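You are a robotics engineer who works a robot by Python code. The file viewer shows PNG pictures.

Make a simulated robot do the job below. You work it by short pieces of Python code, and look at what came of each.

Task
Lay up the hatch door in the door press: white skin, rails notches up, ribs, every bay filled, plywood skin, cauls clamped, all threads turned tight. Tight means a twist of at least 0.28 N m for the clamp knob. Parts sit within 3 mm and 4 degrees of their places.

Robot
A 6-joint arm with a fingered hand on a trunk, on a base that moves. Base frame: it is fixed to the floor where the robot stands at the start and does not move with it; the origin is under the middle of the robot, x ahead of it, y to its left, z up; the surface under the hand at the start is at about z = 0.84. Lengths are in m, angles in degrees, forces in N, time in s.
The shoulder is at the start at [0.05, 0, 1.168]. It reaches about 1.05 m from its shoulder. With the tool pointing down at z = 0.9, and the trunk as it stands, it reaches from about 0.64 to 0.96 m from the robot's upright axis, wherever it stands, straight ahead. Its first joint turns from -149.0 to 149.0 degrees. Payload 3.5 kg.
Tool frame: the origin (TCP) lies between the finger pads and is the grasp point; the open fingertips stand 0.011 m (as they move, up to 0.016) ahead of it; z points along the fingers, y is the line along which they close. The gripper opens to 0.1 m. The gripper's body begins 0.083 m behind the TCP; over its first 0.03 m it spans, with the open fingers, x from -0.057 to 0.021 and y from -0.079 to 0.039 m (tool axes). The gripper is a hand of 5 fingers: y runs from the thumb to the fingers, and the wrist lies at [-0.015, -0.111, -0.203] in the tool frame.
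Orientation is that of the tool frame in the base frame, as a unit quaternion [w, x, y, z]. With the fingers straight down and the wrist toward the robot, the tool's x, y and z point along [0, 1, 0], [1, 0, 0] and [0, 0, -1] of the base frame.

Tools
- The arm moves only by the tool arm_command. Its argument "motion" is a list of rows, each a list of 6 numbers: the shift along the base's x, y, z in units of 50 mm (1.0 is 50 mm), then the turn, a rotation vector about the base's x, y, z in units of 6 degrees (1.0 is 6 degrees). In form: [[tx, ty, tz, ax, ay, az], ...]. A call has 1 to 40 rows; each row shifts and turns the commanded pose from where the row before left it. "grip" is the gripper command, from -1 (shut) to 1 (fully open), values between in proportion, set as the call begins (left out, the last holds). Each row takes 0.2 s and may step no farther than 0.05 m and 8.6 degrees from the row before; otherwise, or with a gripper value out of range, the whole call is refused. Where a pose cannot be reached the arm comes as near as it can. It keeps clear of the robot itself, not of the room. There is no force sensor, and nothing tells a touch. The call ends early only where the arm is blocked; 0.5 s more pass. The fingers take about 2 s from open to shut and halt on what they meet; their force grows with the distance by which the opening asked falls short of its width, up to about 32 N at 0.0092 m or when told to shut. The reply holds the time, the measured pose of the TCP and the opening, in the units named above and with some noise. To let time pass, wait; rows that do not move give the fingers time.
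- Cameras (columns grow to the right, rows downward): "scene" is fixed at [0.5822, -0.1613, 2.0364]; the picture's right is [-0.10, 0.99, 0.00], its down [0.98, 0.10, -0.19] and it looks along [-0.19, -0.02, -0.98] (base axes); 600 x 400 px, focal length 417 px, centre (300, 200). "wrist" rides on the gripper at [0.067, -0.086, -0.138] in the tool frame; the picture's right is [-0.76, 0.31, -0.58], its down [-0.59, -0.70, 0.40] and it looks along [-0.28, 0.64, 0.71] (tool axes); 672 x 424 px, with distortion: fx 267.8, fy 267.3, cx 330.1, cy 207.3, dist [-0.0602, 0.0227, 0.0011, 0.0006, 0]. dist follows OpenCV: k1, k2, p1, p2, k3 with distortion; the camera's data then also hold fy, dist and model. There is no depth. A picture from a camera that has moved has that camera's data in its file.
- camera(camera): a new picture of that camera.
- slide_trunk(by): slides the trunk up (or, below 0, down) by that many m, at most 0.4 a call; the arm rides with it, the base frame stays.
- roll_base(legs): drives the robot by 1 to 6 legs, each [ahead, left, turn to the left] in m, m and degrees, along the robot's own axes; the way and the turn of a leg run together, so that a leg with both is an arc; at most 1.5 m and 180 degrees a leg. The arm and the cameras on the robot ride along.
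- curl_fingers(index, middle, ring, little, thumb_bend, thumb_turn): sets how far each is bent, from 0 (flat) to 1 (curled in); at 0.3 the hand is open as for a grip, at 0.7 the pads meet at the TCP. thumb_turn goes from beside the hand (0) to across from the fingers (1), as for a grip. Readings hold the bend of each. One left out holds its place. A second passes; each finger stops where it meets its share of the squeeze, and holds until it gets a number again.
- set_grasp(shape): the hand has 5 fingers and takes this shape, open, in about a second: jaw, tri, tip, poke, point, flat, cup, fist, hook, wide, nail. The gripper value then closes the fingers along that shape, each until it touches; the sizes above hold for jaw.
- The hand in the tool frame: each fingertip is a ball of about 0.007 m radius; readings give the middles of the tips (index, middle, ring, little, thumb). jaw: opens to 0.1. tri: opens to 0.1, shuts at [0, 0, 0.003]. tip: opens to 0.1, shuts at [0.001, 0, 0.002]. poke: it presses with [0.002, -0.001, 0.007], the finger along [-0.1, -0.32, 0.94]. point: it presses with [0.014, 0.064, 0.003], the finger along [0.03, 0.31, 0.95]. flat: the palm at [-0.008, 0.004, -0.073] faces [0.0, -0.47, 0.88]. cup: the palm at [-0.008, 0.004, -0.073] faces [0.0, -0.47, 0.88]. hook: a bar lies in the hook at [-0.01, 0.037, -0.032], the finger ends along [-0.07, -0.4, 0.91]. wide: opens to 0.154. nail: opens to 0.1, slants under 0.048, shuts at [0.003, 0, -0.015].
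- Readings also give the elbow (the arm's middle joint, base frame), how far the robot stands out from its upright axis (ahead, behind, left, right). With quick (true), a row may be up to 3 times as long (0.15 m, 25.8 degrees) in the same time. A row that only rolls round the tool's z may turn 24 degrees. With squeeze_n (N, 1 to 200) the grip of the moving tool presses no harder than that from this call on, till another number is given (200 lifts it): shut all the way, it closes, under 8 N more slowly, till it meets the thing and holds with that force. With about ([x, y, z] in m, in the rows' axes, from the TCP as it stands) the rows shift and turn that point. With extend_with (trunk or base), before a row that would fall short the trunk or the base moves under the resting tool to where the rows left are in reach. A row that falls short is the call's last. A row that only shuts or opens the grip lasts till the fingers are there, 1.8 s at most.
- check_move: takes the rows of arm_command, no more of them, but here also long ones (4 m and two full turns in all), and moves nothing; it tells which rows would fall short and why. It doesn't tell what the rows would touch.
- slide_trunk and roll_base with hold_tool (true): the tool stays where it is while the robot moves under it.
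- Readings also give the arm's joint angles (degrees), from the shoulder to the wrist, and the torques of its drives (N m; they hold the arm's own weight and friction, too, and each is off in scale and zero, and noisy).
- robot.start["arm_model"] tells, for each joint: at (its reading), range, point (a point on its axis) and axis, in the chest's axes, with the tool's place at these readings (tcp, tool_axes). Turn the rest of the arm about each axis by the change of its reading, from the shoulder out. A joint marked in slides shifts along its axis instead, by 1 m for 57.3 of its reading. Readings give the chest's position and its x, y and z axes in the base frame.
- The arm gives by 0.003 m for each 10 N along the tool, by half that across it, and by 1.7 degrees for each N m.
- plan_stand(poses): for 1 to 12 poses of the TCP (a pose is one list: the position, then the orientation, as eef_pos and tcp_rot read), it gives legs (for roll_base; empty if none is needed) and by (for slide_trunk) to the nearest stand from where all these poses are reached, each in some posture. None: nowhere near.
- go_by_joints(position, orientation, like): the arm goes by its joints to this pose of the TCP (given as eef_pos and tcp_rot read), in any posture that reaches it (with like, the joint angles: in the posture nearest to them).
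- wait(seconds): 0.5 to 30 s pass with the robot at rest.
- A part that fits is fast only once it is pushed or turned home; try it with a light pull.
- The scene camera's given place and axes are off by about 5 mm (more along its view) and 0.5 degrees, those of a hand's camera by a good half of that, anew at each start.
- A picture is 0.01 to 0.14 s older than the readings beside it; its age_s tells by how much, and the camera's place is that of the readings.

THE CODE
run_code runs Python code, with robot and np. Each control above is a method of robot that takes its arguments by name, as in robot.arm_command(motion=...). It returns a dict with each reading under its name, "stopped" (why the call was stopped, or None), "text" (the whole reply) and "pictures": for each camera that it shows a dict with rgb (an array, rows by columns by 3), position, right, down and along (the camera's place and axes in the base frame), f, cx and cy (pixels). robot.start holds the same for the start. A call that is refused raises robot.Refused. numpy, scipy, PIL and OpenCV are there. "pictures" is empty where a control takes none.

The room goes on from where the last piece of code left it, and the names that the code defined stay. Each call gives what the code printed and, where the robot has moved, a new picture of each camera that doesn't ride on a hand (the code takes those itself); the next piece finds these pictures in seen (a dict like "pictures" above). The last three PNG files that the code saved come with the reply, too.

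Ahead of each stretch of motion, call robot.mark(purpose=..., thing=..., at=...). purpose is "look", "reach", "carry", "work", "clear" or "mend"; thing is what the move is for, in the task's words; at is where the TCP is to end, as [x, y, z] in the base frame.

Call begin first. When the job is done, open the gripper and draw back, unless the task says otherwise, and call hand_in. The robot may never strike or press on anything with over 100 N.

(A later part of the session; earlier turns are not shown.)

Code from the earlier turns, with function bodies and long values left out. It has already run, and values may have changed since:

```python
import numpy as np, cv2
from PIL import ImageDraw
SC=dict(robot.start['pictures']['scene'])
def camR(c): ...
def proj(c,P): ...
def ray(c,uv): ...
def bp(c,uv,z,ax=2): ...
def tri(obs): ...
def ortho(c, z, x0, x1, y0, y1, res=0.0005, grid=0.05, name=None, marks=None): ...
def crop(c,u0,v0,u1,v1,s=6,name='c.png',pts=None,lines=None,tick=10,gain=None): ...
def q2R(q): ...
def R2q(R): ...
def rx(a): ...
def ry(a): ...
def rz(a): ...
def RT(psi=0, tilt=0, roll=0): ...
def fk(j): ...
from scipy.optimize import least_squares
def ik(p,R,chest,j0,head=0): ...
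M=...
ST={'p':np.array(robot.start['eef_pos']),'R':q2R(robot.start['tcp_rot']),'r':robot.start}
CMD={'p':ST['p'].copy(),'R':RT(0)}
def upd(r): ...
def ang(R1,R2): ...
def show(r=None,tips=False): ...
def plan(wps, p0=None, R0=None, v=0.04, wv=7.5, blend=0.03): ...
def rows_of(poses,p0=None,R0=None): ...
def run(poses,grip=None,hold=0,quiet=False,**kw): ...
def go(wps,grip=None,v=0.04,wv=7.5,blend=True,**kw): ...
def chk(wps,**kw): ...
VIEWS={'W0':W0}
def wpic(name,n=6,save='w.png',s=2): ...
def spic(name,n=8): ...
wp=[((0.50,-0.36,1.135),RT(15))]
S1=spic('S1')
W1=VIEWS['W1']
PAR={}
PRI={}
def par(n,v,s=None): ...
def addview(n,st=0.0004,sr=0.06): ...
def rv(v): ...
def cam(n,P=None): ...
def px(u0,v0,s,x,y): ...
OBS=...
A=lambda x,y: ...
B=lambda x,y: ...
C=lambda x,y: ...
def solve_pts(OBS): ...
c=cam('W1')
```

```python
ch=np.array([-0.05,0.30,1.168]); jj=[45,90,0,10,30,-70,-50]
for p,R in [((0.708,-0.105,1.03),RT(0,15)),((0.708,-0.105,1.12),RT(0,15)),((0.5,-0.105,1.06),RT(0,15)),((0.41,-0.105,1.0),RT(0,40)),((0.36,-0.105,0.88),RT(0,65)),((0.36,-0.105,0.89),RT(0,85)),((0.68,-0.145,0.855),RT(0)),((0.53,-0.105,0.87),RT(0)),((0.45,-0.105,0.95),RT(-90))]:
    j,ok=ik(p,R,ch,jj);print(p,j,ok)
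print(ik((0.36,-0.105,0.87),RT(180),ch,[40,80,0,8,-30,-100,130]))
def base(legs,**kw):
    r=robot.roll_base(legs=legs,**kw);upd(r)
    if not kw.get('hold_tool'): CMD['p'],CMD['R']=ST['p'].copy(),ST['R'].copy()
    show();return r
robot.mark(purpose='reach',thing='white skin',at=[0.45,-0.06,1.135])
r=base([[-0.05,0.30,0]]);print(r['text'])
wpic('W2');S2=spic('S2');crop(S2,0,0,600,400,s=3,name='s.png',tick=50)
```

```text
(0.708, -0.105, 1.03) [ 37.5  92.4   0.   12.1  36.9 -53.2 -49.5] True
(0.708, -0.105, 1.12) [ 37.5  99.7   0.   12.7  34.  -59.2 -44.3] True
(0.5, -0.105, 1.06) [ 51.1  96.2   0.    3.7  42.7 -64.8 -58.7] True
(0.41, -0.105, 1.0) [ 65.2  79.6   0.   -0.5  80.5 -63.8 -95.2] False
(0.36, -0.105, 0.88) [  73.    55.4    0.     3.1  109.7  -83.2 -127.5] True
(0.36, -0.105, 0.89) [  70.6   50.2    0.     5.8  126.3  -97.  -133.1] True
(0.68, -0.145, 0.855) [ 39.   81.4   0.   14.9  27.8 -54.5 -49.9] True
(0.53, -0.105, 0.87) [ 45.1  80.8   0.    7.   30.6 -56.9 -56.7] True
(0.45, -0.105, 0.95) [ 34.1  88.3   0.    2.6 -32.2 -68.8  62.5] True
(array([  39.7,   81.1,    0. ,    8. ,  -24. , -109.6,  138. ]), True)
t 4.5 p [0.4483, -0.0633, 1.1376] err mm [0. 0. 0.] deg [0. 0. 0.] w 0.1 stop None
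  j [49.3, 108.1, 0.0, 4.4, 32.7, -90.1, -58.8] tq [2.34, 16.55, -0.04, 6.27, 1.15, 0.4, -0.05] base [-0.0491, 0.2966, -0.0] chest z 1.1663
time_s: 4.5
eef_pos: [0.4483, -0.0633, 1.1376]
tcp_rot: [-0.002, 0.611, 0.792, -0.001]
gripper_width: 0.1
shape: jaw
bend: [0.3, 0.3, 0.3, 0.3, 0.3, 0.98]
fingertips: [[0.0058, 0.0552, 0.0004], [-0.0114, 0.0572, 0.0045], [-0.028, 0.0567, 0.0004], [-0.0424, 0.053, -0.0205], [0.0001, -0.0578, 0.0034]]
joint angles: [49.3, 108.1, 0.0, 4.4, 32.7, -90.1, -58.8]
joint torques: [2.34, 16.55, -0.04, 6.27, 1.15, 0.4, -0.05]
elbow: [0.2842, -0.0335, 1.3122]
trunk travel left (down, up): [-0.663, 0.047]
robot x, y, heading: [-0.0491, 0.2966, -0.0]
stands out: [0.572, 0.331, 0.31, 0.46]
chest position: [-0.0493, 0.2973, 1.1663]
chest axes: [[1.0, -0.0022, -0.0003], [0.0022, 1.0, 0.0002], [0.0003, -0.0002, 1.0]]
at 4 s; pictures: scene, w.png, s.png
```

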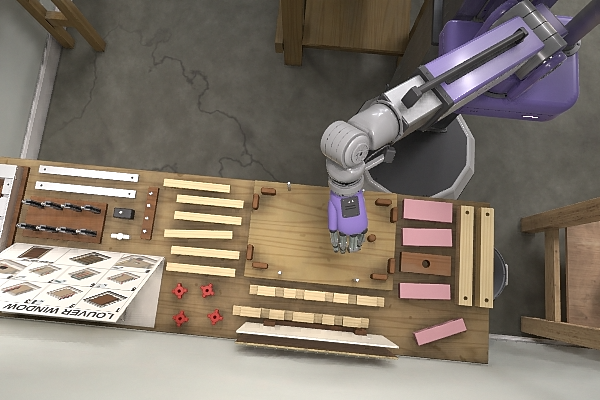

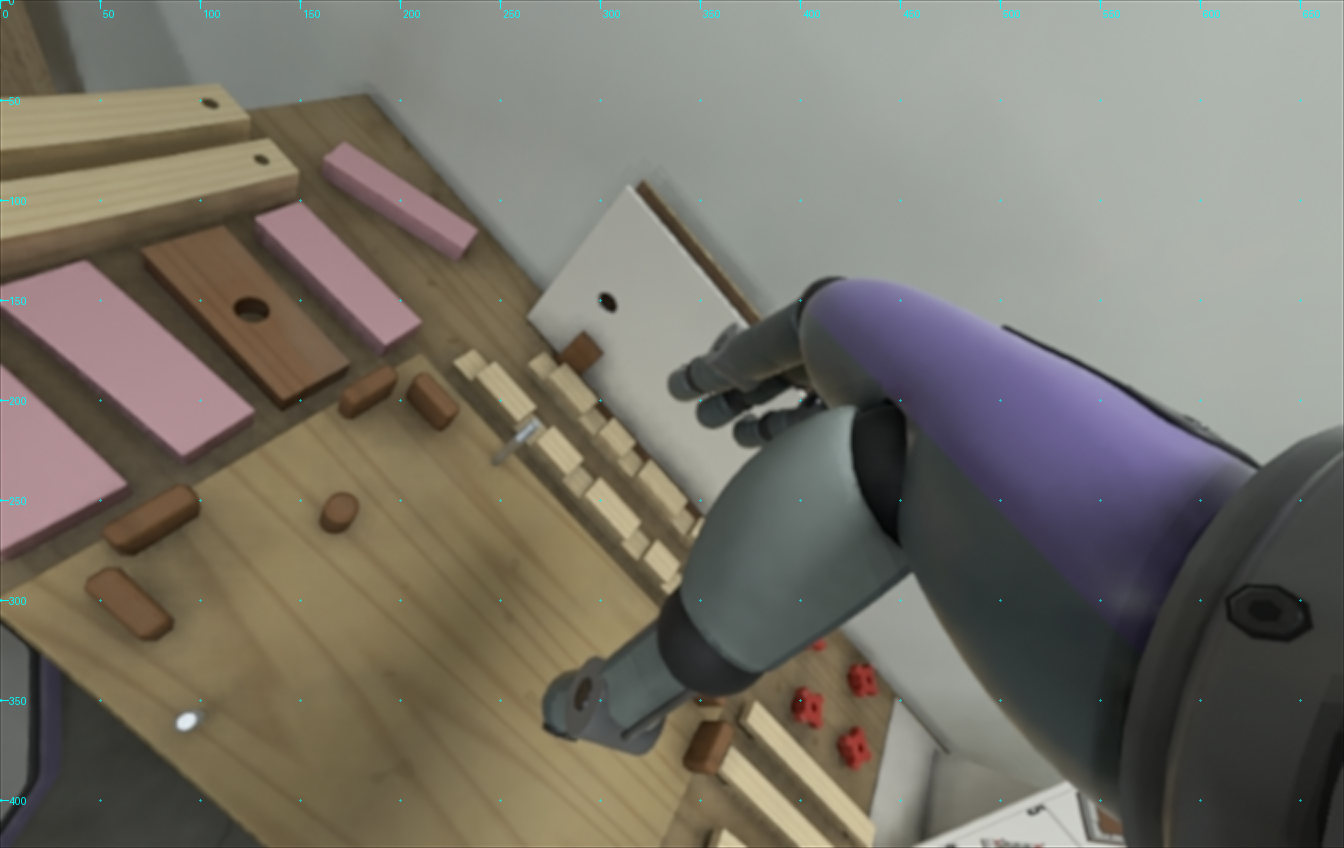

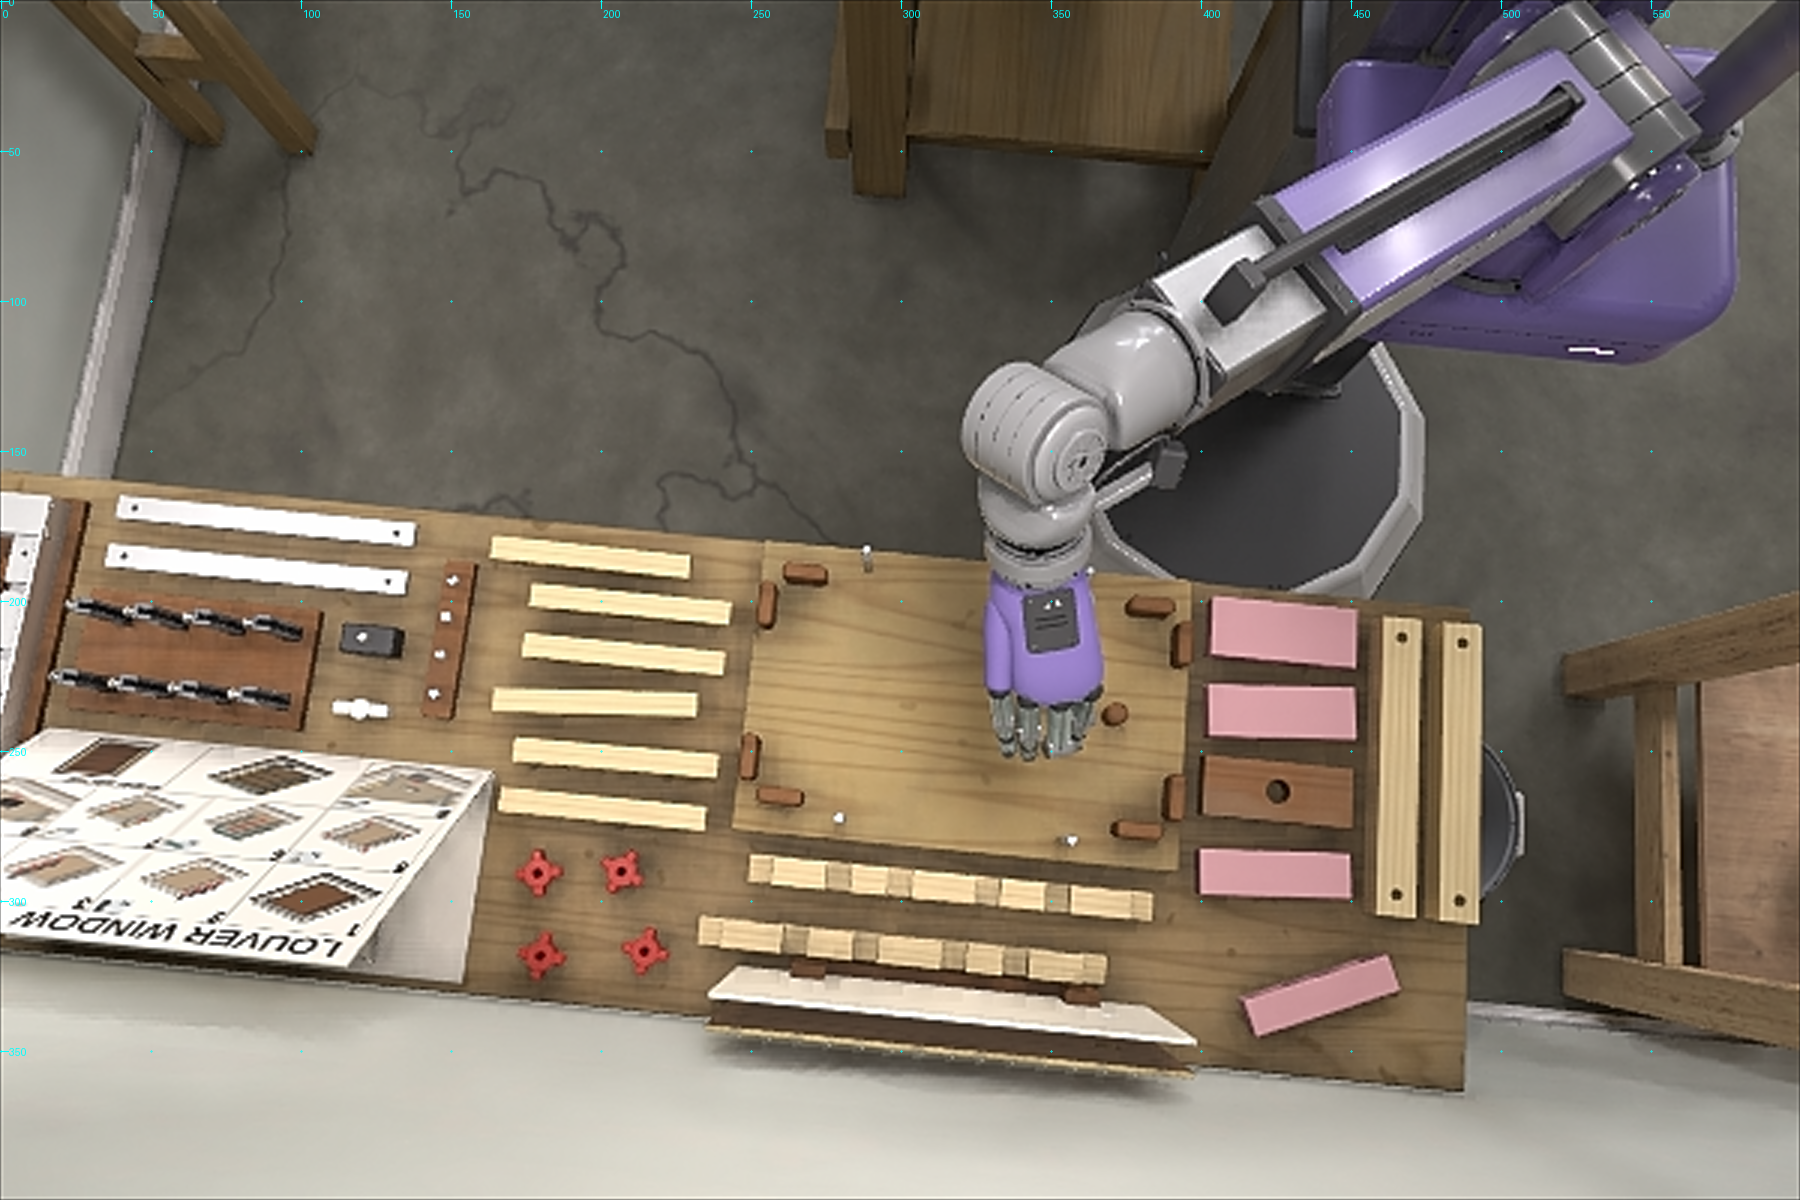

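```python
from scipy.ndimage import map_coordinates, gaussian_filter
from matplotlib.path import Path as MPath
```

```text
Traceback (most recent call last):
  File "code12", line 3, in <module>
    from matplotlib.path import Path as MPath
ModuleNotFoundError: No module named 'matplotlib'
at 4 s; pictures: none, as the robot has not moved
```

```python
from scipy.ndimage import map_coordinates, gaussian_filter
addview('W2')
D=lambda x,y:px(0,0,2,x,y)
for k,uv in {'k_fr':D(865,678),'k_nl':D(810,706),'k_nr':D(856,746),'rail1_nl':D(453,361),'rail1_fl':D(472,348),'rail2_nl':D(527,362),'rail2_fl':D(544,351),'plate_fl':D(420,352),'studfl':D(535,424)}.items(): OBS.append(('W2',k,uv,0.7))
X=solve_pts(OBS)
c=cam('S0')
def fromortho(x,y,z): return bp(c,proj(SC,[x,y,0.85]),z)[0]
def setobj(n,x,y,z,yaw):
    p=fromortho(x,y,z);par(n+'x',p[0]);par(n+'y',p[1]);par(n+'a',np.radians(yaw-0.3))
# local u along +y (long), v along +x ; yaw about +z
for i,(x,y,a) in enumerate([(0.3415,-0.490,0.3),(0.384,-0.4455,0.3),(0.4335,-0.4445,0.4),(0.4815,-0.465,4.3),(0.532,-0.4375,1.4),(0.580,-0.4425,0.4)]): setobj('rib%d'%(i+1),x,y,0.866,a)
par('ribL',0.19);par('ribW',0.022);par('zrib',0.866)
setobj('rail1',0.618,-0.1115,0.866,0.4);setobj('rail2',0.678,-0.150,0.866,180.4)
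par('railL',0.374);par('railW',0.025);par('znotch',0.855)
for i,u in enumerate([-0.1645,-0.1155,-0.0915,-0.0585,-0.0355,0.0225,0.0465,0.0875,0.1115,0.165]): par('n%d'%i,u)
for n,(x,y,a,W_) in {'f1':(0.346,0.184,0.5,0.057),'f2':(0.4225,0.185,4.7,0.049),'lock':(0.498,0.186,0.5,0.055),'f3':(0.574,0.186,4.5,0.04),'f4':(0.679,0.234,22.5,0.032)}.items():
    setobj(n,x,y,0.866,a);par(n+'W',W_)
par('fL',0.137);par('zf',0.866)
setobj('caul1',0.460,0.298,0.874,90.4);setobj('caul2',0.460,0.355,0.874,90.4);par('caulL',0.275);par('caulW',0.036);par('zcaul',0.874);par('caulH',0.118);par('caulR',0.005)
setobj('plate',0.4455,-0.1135,0.858,0.4);par('plateL',0.413);par('plateW',0.275);par('zplate',0.858)
for k in ['k_nr','k_nl','k_fr','k_fl']: par(k+'x',X[k][0]);par(k+'y',X[k][1])
par('zknob',0.866);par('kR',0.0045);par('lockR',0.011)
par('bias_s',0,0.5);par('bias_w',0,0.5)
def loc(P,n,u,v,z):
    a=P[n+'a'];u=np.asarray(u,float);v=np.asarray(v,float)
    return np.stack(np.broadcast_arrays(P[n+'x']+v*np.cos(a)-u*np.sin(a),P[n+'y']+v*np.sin(a)+u*np.cos(a),z),-1)
def val(P,e): return e(P) if callable(e) else (P[e] if isinstance(e,str) else e)
EL={}
# element: f(P,t)->points, running so that the inside lies on a known side given by g(P,t)->inside points
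def addseg(name,fa,fb,fin,ch='L',pol=1,m=0.003):
    EL[name]=dict(f=lambda P,t:fa(P)+np.outer(t,fb(P)-fa(P)),ins=fin,ch=ch,pol=pol,m=m)
def addrect(name,n,u0,u1,v0,v1,z,ch='L',sides='nflr',pol=1):
    c_=lambda u,v:(lambda P:loc(P,n,val(P,u),val(P,v),val(P,z)))
    ins=lambda P:loc(P,n,(val(P,u0)+val(P,u1))/2,(val(P,v0)+val(P,v1))/2,val(P,z))
    S={'n':((u0,v0),(u1,v0)),'f':((u0,v1),(u1,v1)),'r':((u0,v0),(u0,v1)),'l':((u1,v0),(u1,v1))}
    for s in sides: addseg(name+'.'+s,c_(*S[s][0]),c_(*S[s][1]),ins,ch,pol)
def addcirc(name,fc,r,ch='L',pol=-1,e1=(1,0,0),e2=(0,1,0)):
    EL[name]=dict(f=lambda P,t:fc(P)+val(P,r)*(np.outer(np.cos(2*np.pi*t),e1)+np.outer(np.sin(2*np.pi*t),e2)),ins=fc,ch=ch,pol=pol,m=0)
H=lambda k,s=1:(lambda P:s*P[k]/2)
def box(n,L,W_,z,**kw): addrect(n,n,H(L,-1),H(L),H(W_,-1),H(W_),z,**kw)
for i in range(1,7): box('rib%d'%i,'ribL','ribW','zrib')
def addrail(n,zt='zrib',zn='znotch'):
    for i in range(5): addrect(n+'.b%d'%i,n,'n%d'%(2*i),'n%d'%(2*i+1),H('railW',-1),H('railW'),zt,sides={0:'nfl',4:'nfr'}.get(i,'nflr'))
    addrect(n+'.e0',n,H('railL',-1),'n0',H('railW',-1),H('railW'),zn,sides='r');addrect(n+'.e1',n,'n9',H('railL'),H('railW',-1),H('railW'),zn,sides='l')
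addrail('rail1');addrail('rail2')
for n in ['f1','f2','f3','f4']: box(n,'fL',n+'W','zf')
box('lock','fL','lockW','zf',ch='R')
addcirc('lock.h',lambda P:loc(P,'lock',0,0,P['zf']),'lockR')
for n in ['caul1','caul2']:
    box(n,'caulL','caulW','zcaul')
    for s in (-1,1): addcirc(n+'.h%d'%s,lambda P,n=n,s=s:loc(P,n,s*P['caulH'],0,P['zcaul']),'caulR')
box('plate','plateL','plateW','zplate')
for k in ['k_nr','k_nl','k_fr','k_fl']: addcirc(k,lambda P,k=k:np.array([P[k+'x'],P[k+'y'],P['zknob']]),'kR',ch='r')
def draw(v,els,box_=None,s=3,name='a.png',meas=None,gain=0.85):
    c=cam(v);h,w_=c['rgb'].shape[:2];b=box_ or (0,0,w_,h)
    im=crop(c,*b,s=s,name=None,tick=0,gain=gain);d=ImageDraw.Draw(im,'RGBA')
    T=lambda p:((p[0]-b[0]+0.5)*s-0.5,(p[1]-b[1]+0.5)*s-0.5)
    for e in sel(els):
        Q=EL[e]['f'](PAR,np.linspace(0,1,25))
        if (((Q-c['position'])@c['along'])/np.linalg.norm(Q-c['position'],axis=1)).min()<0.45: continue
        d.line([T(p) for p in proj(c,Q)],fill=(255,0,0,170))
    for m in (meas or []):
        if m['v']==v:
            for p in m['uv']: a,b_=T(p);d.point([(a,b_)],fill=(0,0,255,255))
    im.save(name)
def sel(els): return [e for e in EL if any(e==k or e.startswith(k+'.') or (k.endswith('*') and e.startswith(k[:-1])) for k in els)]
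draw('S0',['*'],(150,170,510,360),4,'a.png');draw('W2',['*'],(0,0,450,424),3,'b.png');draw('W1',['*'],(0,0,450,424),3,'c.png')
```

```text
rms 0.4535725996131772
wt0 1.0 2.67; wr0 -6.86 3.86; st0 -0.26 3.57; sr0 -4.65 4.4; wt1 -0.49 2.57; wr1 4.64 3.79; st1 -1.17 4.28; sr1 5.7 2.93; wt2 0.21 2.79; wr2 -5.36 1.85; st2 4.91 3.79; sr2 5.59 3.57; 
k_fl [ 0.702  -0.377   0.8647] [3.8 3.1 3.5]
k_fr [ 0.7151 -0.4697  0.8654] [3.9 3.2 3.5]
k_nl [ 0.6348 -0.4075  0.8644] [3.7 3.  3.3]
k_nr [ 0.6438 -0.4833  0.8644] [3.8 3.1 3.4]
pl_tr [ 0.7345 -0.2917  1.0401] [3.5 3.  3.2]
plate_fl [0.5858 0.0984 0.8587] [3.5 3.  3.8]
plate_fr [ 0.587  -0.3126  0.8562] [3.5 2.9 3.3]
rail1_fl [0.6316 0.0793 0.8528] [3.6 3.1 3.8]
rail1_fr [ 0.6327 -0.293   0.8539] [3.6 3.  3.4]
rail1_nl [0.6069 0.0787 0.8524] [3.6 3.  3.8]
rail1_nr [ 0.6082 -0.2942  0.8522] [3.6 3.  3.4]
rail2_fl [0.6918 0.0398 0.8534] [3.7 3.1 3.9]
rail2_fr [ 0.6922 -0.332   0.8535] [3.8 3.1 3.5]
rail2_nl [0.6666 0.0404 0.8532] [3.7 3.1 3.8]
rail2_nr [ 0.668  -0.333   0.8512] [3.7 3.1 3.4]
rib6_fl [ 0.5917 -0.3372  0.865 ] [3.5 2.9 3.3]
rib6_fr [ 0.5919 -0.5272  0.8654] [3.8 3.  3.6]
rib6_nl [ 0.5698 -0.3372  0.8639] [3.5 2.9 3.3]
rib6_nr [ 0.569  -0.5284  0.8605] [3.8 3.  3.6]
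studfl [ 0.5667 -0.0116  0.9442] [3.2 2.8 3.3]
studfr [ 0.5676 -0.2113  0.9445] [3.3 2.8 3.6]
wh_tr [ 0.7113 -0.2925  1.0404] [3.5 2.9 3.2]
at 4 s; pictures: a.png, b.png, c.png
```

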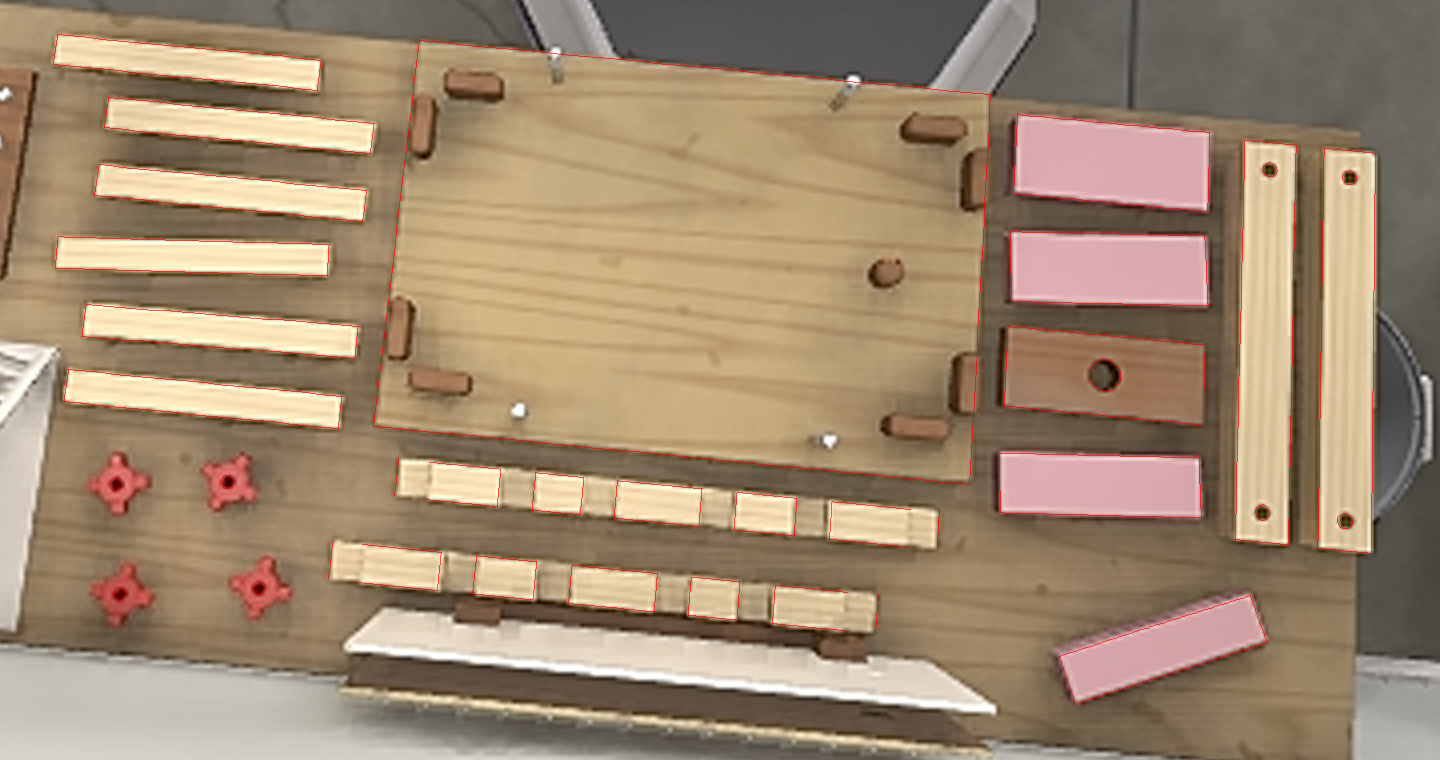

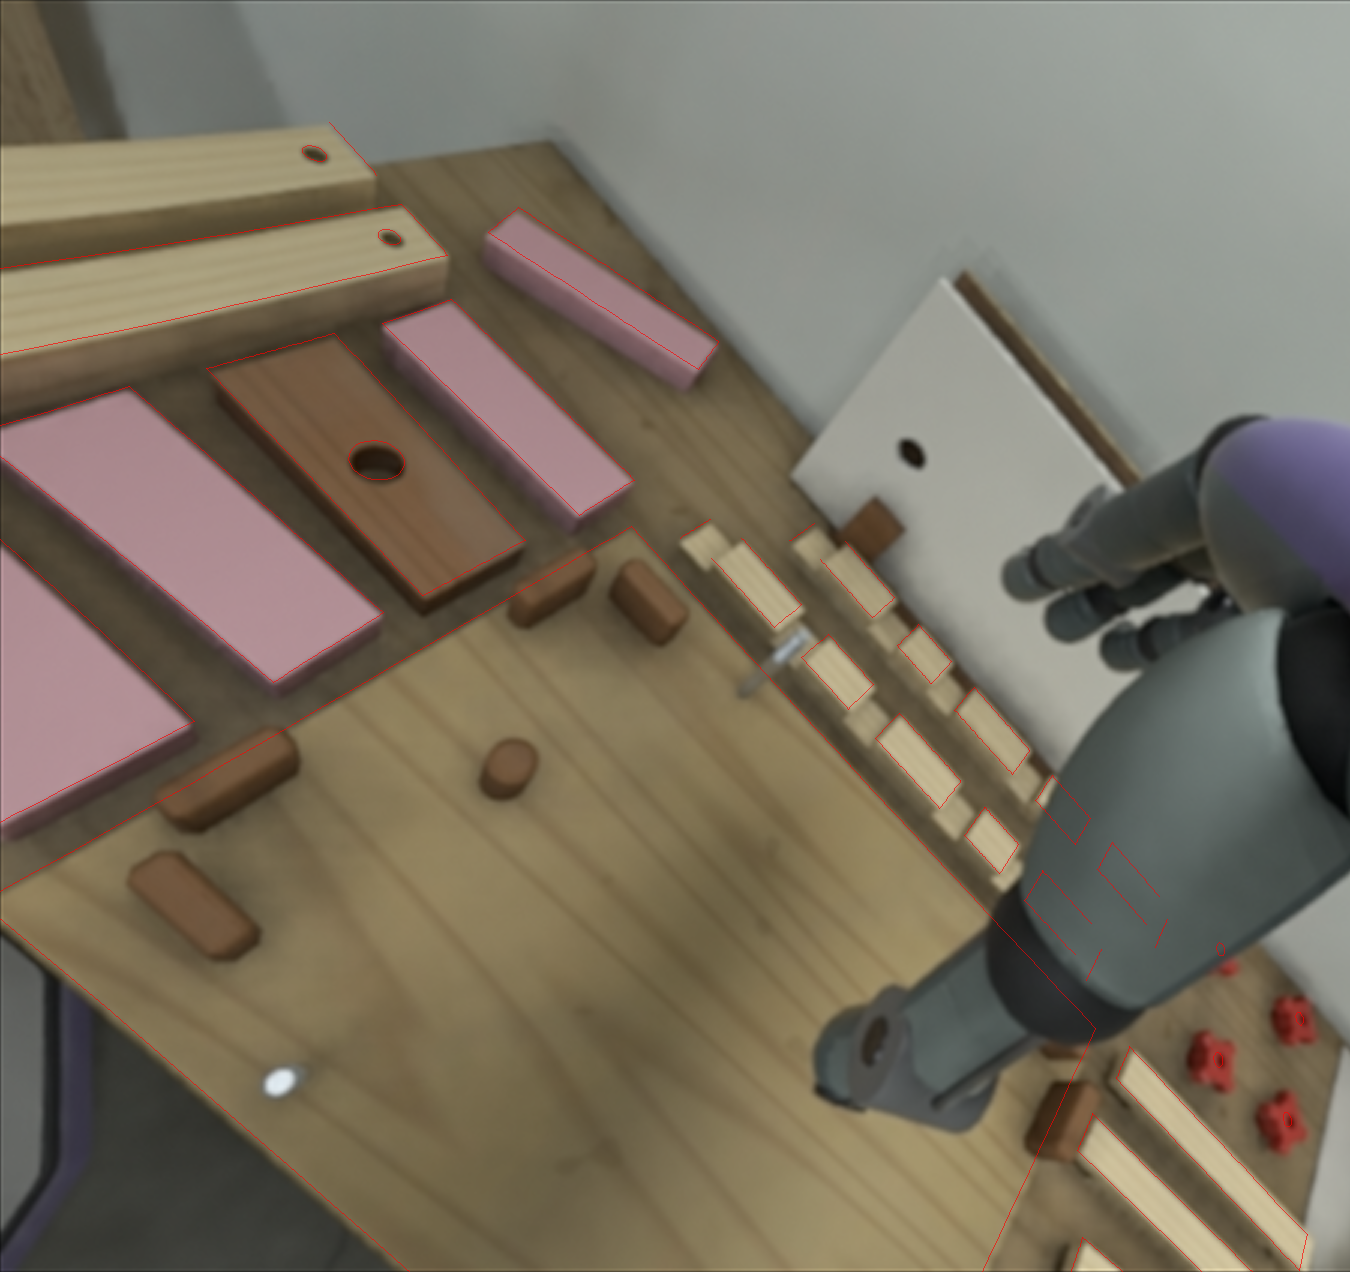

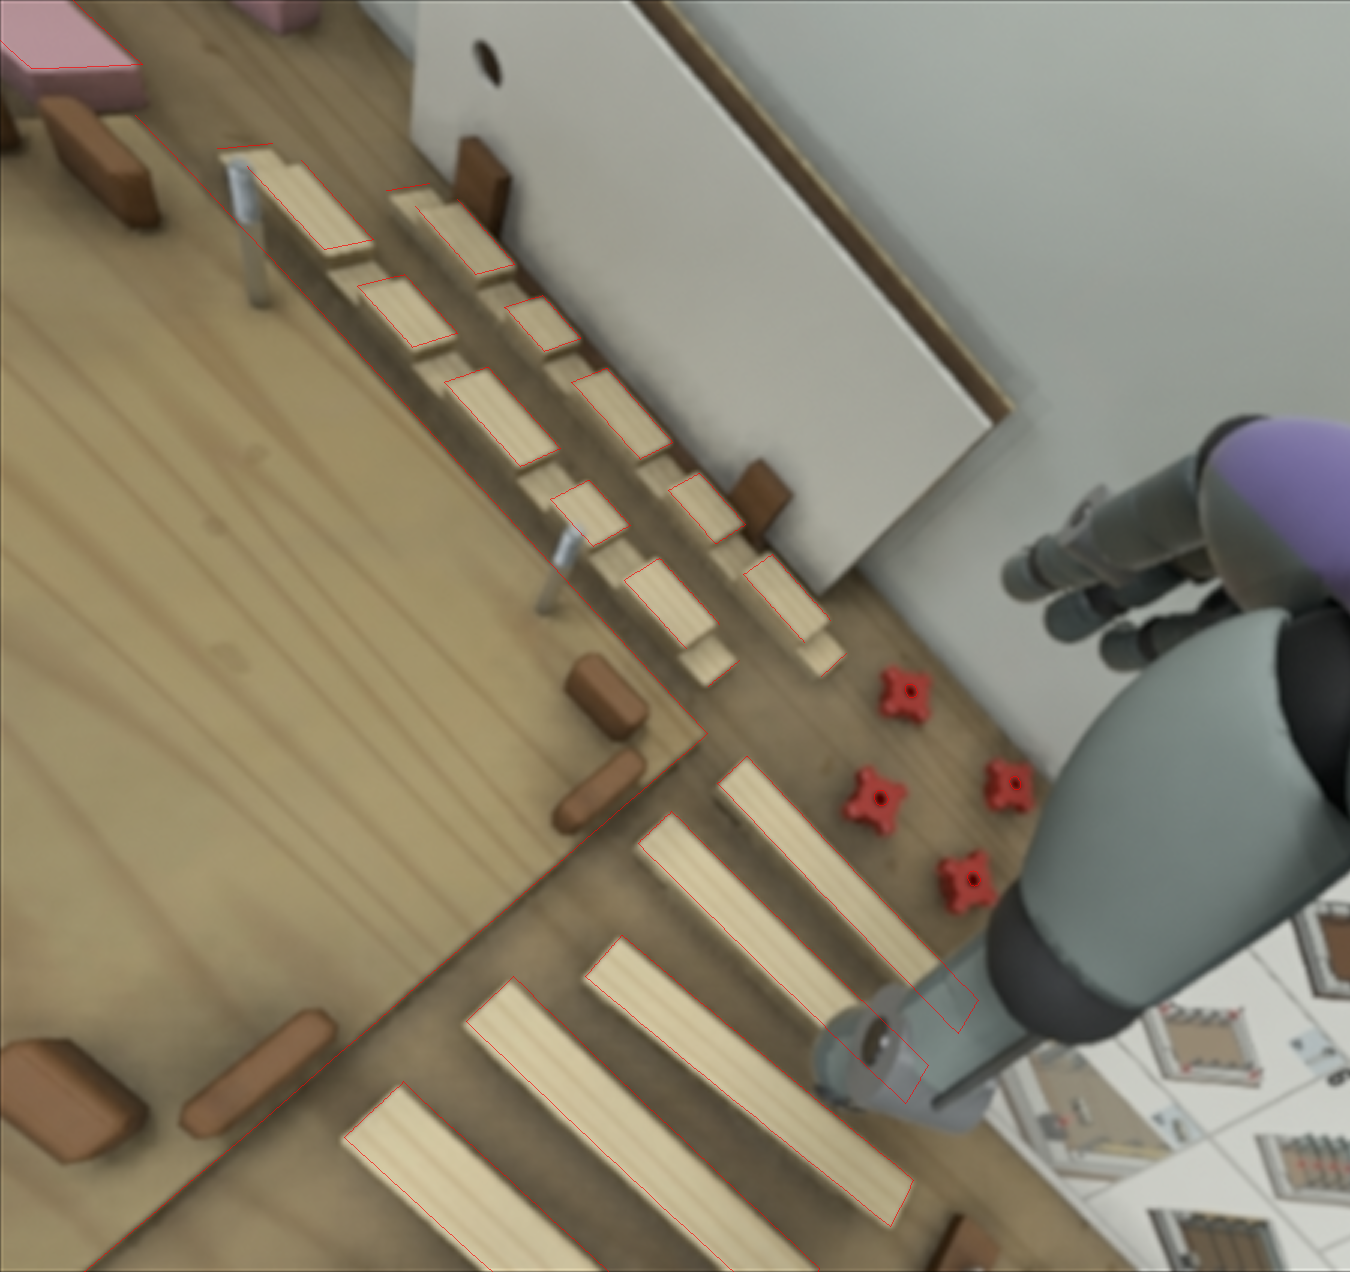

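```python
class Trk(dict):
    def __init__(s,*a): super().__init__(*a);s.used=set()
    def __getitem__(s,k): s.used.add(k);return super().__getitem__(k)
    def get(s,k,d=None):
        if k in s: s.used.add(k)
        return super().get(k,d)
HAND_OPEN=np.array([(328,185),(360,155),(398,142),(415,130),(672,150),(672,424),(555,424),(520,370),(460,295),(385,350),(330,385),(265,375),(262,340),(322,298),(345,245),(362,225),(345,218)],np.int32)
MASK={}
def setmask(v,*polys):
    m=np.zeros(VIEWS[v]['rgb'].shape[:2],np.uint8)
    for p in polys: cv2.fillPoly(m,[np.array(p,np.int32)],1)
    MASK[v]=m
for v in ['W0','W1','W2']: setmask(v,HAND_OPEN)
def chan(rgb,ch):
    R_,G_,B_=[rgb[...,i].astype(float) for i in range(3)]
    return {'L':(R_+G_+B_)/3,'r':R_,'g':G_,'b':B_,'R':(R_-G_)*2,'Y':(R_-B_)*1.5,'P':(R_+B_-2*G_)*1.5}[ch]
def measure(v,els,rng=2.5,thr=4,ch=None,pol=None):
    c=cam(v);h,w_=c['rgb'].shape[:2];out=[];cache={}
    for e in sel(els):
        E=EL[e];t=np.linspace(0,1,200);Q=E['f'](PAR,t)
        cs=((Q-c['position'])@c['along'])/np.linalg.norm(Q-c['position'],axis=1)
        uv=proj(c,Q);ok=(cs>0.5)&(uv[:,0]>4)&(uv[:,0]<w_-5)&(uv[:,1]>4)&(uv[:,1]<h-5)
        if ok.sum()<3: continue
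        s=np.r_[0,np.cumsum(np.linalg.norm(np.diff(uv,axis=0),axis=1)*ok[1:])]
        mg=2.0 if E['m'] else 0
        if s[-1]<2*mg+1: continue
        n=int(np.clip((s[-1]-2*mg)/1.5,3 if E['m'] else 10,40))
        tt=np.interp(np.linspace(mg,s[-1]-mg,n,endpoint=bool(E['m'])),s[ok],t[ok])
        a=proj(c,E['f'](PAR,tt));tg=proj(c,E['f'](PAR,tt+1e-3))-a;tg/=np.linalg.norm(tg,axis=1)[:,None]
        nr=np.c_[tg[:,1],-tg[:,0]]
        Qs=E['f'](PAR,tt);ins=E['ins'](PAR);din=proj(c,Qs+0.02*(ins-Qs))-a
        nr*=-np.sign((nr*din).sum(1))[:,None]
        k=ch or E['ch']
        if k not in cache: cache[k]=gaussian_filter(chan(c['rgb'],k),0.5)
        d=np.arange(-rng-0.5,rng+0.51,0.1);G=a[:,None]+d[None,:,None]*nr[:,None]
        pr=map_coordinates(cache[k],[G[...,1],G[...,0]],order=3,mode='nearest')
        g=-(pr[:,10:]-pr[:,:-10]);pl=E['pol'] if pol is None else pol
        g=g*pl if pl else np.abs(g);dd=d[5:-5];i=g.argmax(1);gm=g.max(1)
        good=(i>0)&(i<len(dd)-1)&(gm>thr)&(a[:,0]>3)&(a[:,0]<w_-4)&(a[:,1]>3)&(a[:,1]<h-4)
        if v in MASK: good&=MASK[v][np.clip(a[:,1].round().astype(int),0,h-1),np.clip(a[:,0].round().astype(int),0,w_-1)]==0
        if good.sum()<2: continue
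        out.append(dict(v=v,e=e,t=tt[good],uv=(a+dd[i][:,None]*nr)[good],n=nr[good],pol=pl,f=E['f'],s=0.2*np.sqrt(max(1,good.sum()/4))))
    return out
def resid(m,P,c=None):
    c=c or cam(m['v'],P)
    return ((proj(c,m['f'](P,m['t']))-m['uv'])*m['n']).sum(1)+m['pol']*P['bias_w' if 'dist' in c else 'bias_s']
def fit(MS,free=None,it=4,pr=True,extra=[]):
    deps=[]
    for m in MS:
        T=Trk(PAR);resid(m,T);deps.append(T.used)
    ex=[]
    for f_ in extra:
        T=Trk(PAR);f_(T);ex.append(T.used)
    keys=sorted(set().union(*deps,*ex))
    if free is not None: keys=[k for k in keys if any(k==f_ or (f_.endswith('*') and k.startswith(f_[:-1])) for f_ in free)]
    ix={k:i for i,k in enumerate(keys)};x0=np.array([PAR[k] for k in keys]);eps=1e-6
    for _ in range(it):
        Hh=np.zeros((len(keys),)*2);b=np.zeros(len(keys));cc={};allr=[]
        def getc(v,k):
            if (v,k) not in cc: cc[v,k]=cam(v)
            return cc[v,k]
        for m,dp in zip(MS,deps):
            v=m['v'];r=resid(m,PAR,getc(v,None));ks=[k for k in dp if k in ix];allr.append(r);m['r']=r
            if not ks: continue
            J=np.zeros((len(r),len(ks)))
            for j,k in enumerate(ks):
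                o=PAR[k];PAR[k]=o+eps
                iscam=k[:-1] in('wt','wr','st','sr',v+'_t',v+'_r')
                J[:,j]=(resid(m,PAR,getc(v,k if iscam else None))-r)/eps;PAR[k]=o
            wt=1/(1+(r/0.5)**2)/m['s']**2;I=[ix[k] for k in ks]
            Hh[np.ix_(I,I)]+=J.T@(J*wt[:,None]);b[I]+=J.T@(wt*r)
        for f_,dp in zip(extra,ex):
            r=np.atleast_1d(f_(PAR));ks=[k for k in dp if k in ix];J=np.zeros((len(r),len(ks)))
            for j,k in enumerate(ks):
                o=PAR[k];PAR[k]=o+eps;J[:,j]=(np.atleast_1d(f_(PAR))-r)/eps;PAR[k]=o
            I=[ix[k] for k in ks];Hh[np.ix_(I,I)]+=J.T@J;b[I]+=J.T@r
        for k,i in ix.items():
            mu,s=PRI.get(k,(x0[i],0.1 if k.endswith('a') else 0.01));Hh[i,i]+=1/s**2;b[i]+=(PAR[k]-mu)/s**2
        dx=-np.linalg.solve(Hh,b)
        for k,i in ix.items(): PAR[k]+=dx[i]
    sd=dict(zip(keys,np.sqrt(np.diag(np.linalg.inv(Hh)))));r=np.concatenate(allr)
    if pr: print('n',len(r),'med|r| %.3f'%np.median(np.abs(r)),'out',np.mean(np.abs(r)>1).round(3))
    SD.update(sd);return sd
SD={}
def pp(*ks):
    for f_ in ks:
        print('; '.join(('%s %.2f°±%.2f'%(k,np.degrees(PAR[k]),np.degrees(SD.get(k,0))) if (k.endswith('a') or k[-2:-1]=='r' and k[-1].isdigit()) else '%s %.1f±%.1f'%(k,PAR[k]*1000,SD.get(k,0)*1000)) for k in PAR if k==f_ or (f_.endswith('*') and k.startswith(f_[:-1]))))
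# skins in the rack: pose (x at top front edge, y centre, yaw), lean
par('skL',0.374);par('skW',0.19);par('skT',0.004);par('zsk',1.040);par('holeU',0.139);par('holeR',0.0105)
for n,x in (('wh',0.7095),('pl',0.733)): par(n+'x',x);par(n+'y',-0.1055);par(n+'a',0,0.01);par(n+'_la',0.01,0.03)
def skp(P,n,u,d,t): # u along, d down from the top, t depth behind the front face
    return loc(P,n,u,t-d*np.sin(P[n+'_la']),P['zsk']-d*np.cos(P[n+'_la']))
for n in ('wh','pl'):
    S_=lambda su,sd,st,n=n:(lambda P:skp(P,n,su*P['skL']/2,sd*P['skW'],st*P['skT']))
    mid=S_(0,0.5,0);ch='L' if n=='wh' else 'Y'
    addseg(n+'.tb',S_(-1,0,1),S_(1,0,1),mid,ch,1)
    addseg(n+'.r',S_(-1,0,0),S_(-1,1,0),mid,ch,1);addseg(n+'.l',S_(1,0,0),S_(1,1,0),mid,ch,1)
    addseg(n+'.bot',S_(-1,1,0),S_(1,1,0),mid,ch,1)
    addseg(n+'.tf',S_(-1,0,0),S_(1,0,0),mid,'L',-1)
addcirc('wh.h',lambda P:skp(P,'wh',P['holeU'],P['skW']/2,0),'holeR',e1=(0,1,0),e2=(0,0,1))
USE={'S0':['rib*','rail*','f1','f2','f3','f4','lock','caul*','plate','k_*','wh.tb','wh.tf','wh.r','wh.l','wh.bot','pl.tf','pl.tb'],
 'W0':['rib*','rail*','plate.f','k_*','wh.bot','wh.r'],
 'W1':['rib*','rail*','plate.f','plate.r','k_*','f3','wh.tb','wh.tf','wh.r','wh.l','wh.bot','pl.tb','pl.tf'],
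 'W2':['rib*','rail*','f1','f2','f3','f4','lock','caul*','plate.f','plate.n','plate.l','wh.tb','wh.l','wh.bot','pl.tb']}
PAR['zrib']=PAR['zf']=PAR['zknob']=0.8645;PAR['znotch']=0.853;PAR['zplate']=0.857
MS={}
for rng in (3,2,1.5):
    for v in USE: MS[v]=measure(v,USE[v],rng)
    fit(sum(MS.values(),[]))
pp('wt*','wr*','st*','sr*','W0*','W1*','W2*','z*','rib*','rail*','n*','f*','lock*','caul*','plate*','k*','sk*','wh*','pl_la','plx','ply','pla','bias*')
draw('S0',USE['S0'],(150,170,510,360),4,'a.png');draw('W2',USE['W2'],(0,0,450,424),3,'b.png');draw('W1',USE['W1'],(0,0,450,424),3,'c.png')
```

```text
n 5216 med|r| 0.092 out 0.01
n 5175 med|r| 0.067 out 0.007
n 5170 med|r| 0.068 out 0.004
wt0 2.8±1.8; wt1 1.6±1.7; wt2 0.5±1.9
wr0 -0.23°±0.06; wr1 0.09°±0.06; wr2 -0.03°±0.06
st0 -0.1±2.0; st1 0.9±2.4; st2 4.6±2.6
sr0 -0.14°±0.10; sr1 0.30°±0.07; sr2 0.37°±0.07
W0_t0 -0.2±0.4; W0_r0 0.07°±0.04; W0_t1 -0.0±0.4; W0_r1 0.05°±0.04; W0_t2 -0.5±0.3; W0_r2 -0.02°±0.04
W1_t0 0.5±0.3; W1_r0 -0.06°±0.04; W1_t1 0.2±0.3; W1_r1 0.01°±0.04; W1_t2 0.3±0.3; W1_r2 0.04°±0.04
W2_t0 -0.2±0.4; W2_r0 -0.00°±0.04; W2_t1 -0.1±0.4; W2_r1 -0.07°±0.05; W2_t2 0.2±0.3; W2_r2 -0.02°±0.04
zrib 867.6±2.3; znotch 855.5±2.3; zf 867.3±2.3; zcaul 877.2±2.3; zplate 860.9±2.3; zknob 866.3±2.3; zsk 1041.0±2.3
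rib1x 346.0±1.5; rib1y -477.4±1.5; rib1a -0.33°±0.11; rib2x 387.6±1.5; rib2y -433.4±1.5; rib2a 0.11°±0.09; rib3x 435.6±1.5; rib3y -433.2±1.6; rib3a 0.14°±0.10; rib4x 483.0±1.6; rib4y -453.2±1.6; rib4a 4.25°±0.10; rib5x 532.2±1.6; rib5y -427.0±1.6; rib5a 0.76°±0.11; rib6x 579.7±1.6; rib6y -432.7±1.6; rib6a 0.06°±0.11; ribL 189.6±0.3; ribW 21.4±0.1
rail1x 619.2±1.6; rail1y -107.9±1.6; rail1a 0.08°±0.08; rail2x 678.7±1.7; rail2y -147.0±1.7; rail2a 180.03°±0.08; railL 370.9±0.5; railW 24.4±0.2
n0 -164.0±10.0; n1 -114.7±0.2; n2 -91.0±0.2; n3 -58.7±0.2; n4 -35.0±0.1; n5 21.1±0.1; n6 44.9±0.2; n7 85.0±0.2; n8 108.7±0.2; n9 163.7±10.0
f1x 354.2±1.6; f1y 183.9±1.6; f1a 0.16°±0.18; f1W 56.1±0.4; f2x 430.2±1.6; f2y 184.9±1.6; f2a 4.22°±0.13; f2W 47.7±0.2; f3x 578.3±1.7; f3y 184.9±1.7; f3a 3.89°±0.14; f3W 39.7±0.2; f4x 680.8±1.8; f4y 230.9±1.8; f4a 22.39°±0.21; f4W 31.8±0.3; fL 136.6±0.3
lockx 504.0±1.6; locky 184.2±1.6; locka 0.02°±0.15; lockW 53.8±0.2; lockR 11.0±0.1
caul1x 468.9±1.6; caul1y 291.1±1.7; caul1a 90.04°±0.10; caul2x 468.7±1.7; caul2y 347.8±1.7; caul2a 90.05°±0.11; caulL 272.8±0.5; caulW 35.2±0.2; caulH 117.9±0.2; caulR 5.1±0.1
platex 449.2±1.5; platey -108.4±1.5; platea 0.17°±0.08; plateL 410.6±0.6; plateW 273.0±0.5
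k_nrx 642.4±1.7; k_nry -483.4±1.7; k_nlx 633.8±1.7; k_nly -407.7±1.7; k_frx 714.3±1.8; k_fry -470.0±1.7; k_flx 701.4±1.7; k_fly -377.4±1.7; kR 4.0±0.1
skL 371.1±0.6; skW 187.3±0.5; skT 4.6±0.2
whx 707.9±1.7; why -108.1±1.7; wha 0.30°±0.09; wh_la 0.02°±0.13
pl_la 0.57°±1.72
plx 732.0±1.7
ply -105.8±10.0
pla 0.17°±0.10
bias_s 45.3±29.0; bias_w 241.7±42.9
at 4 s; pictures: a.png, b.png, c.png
```

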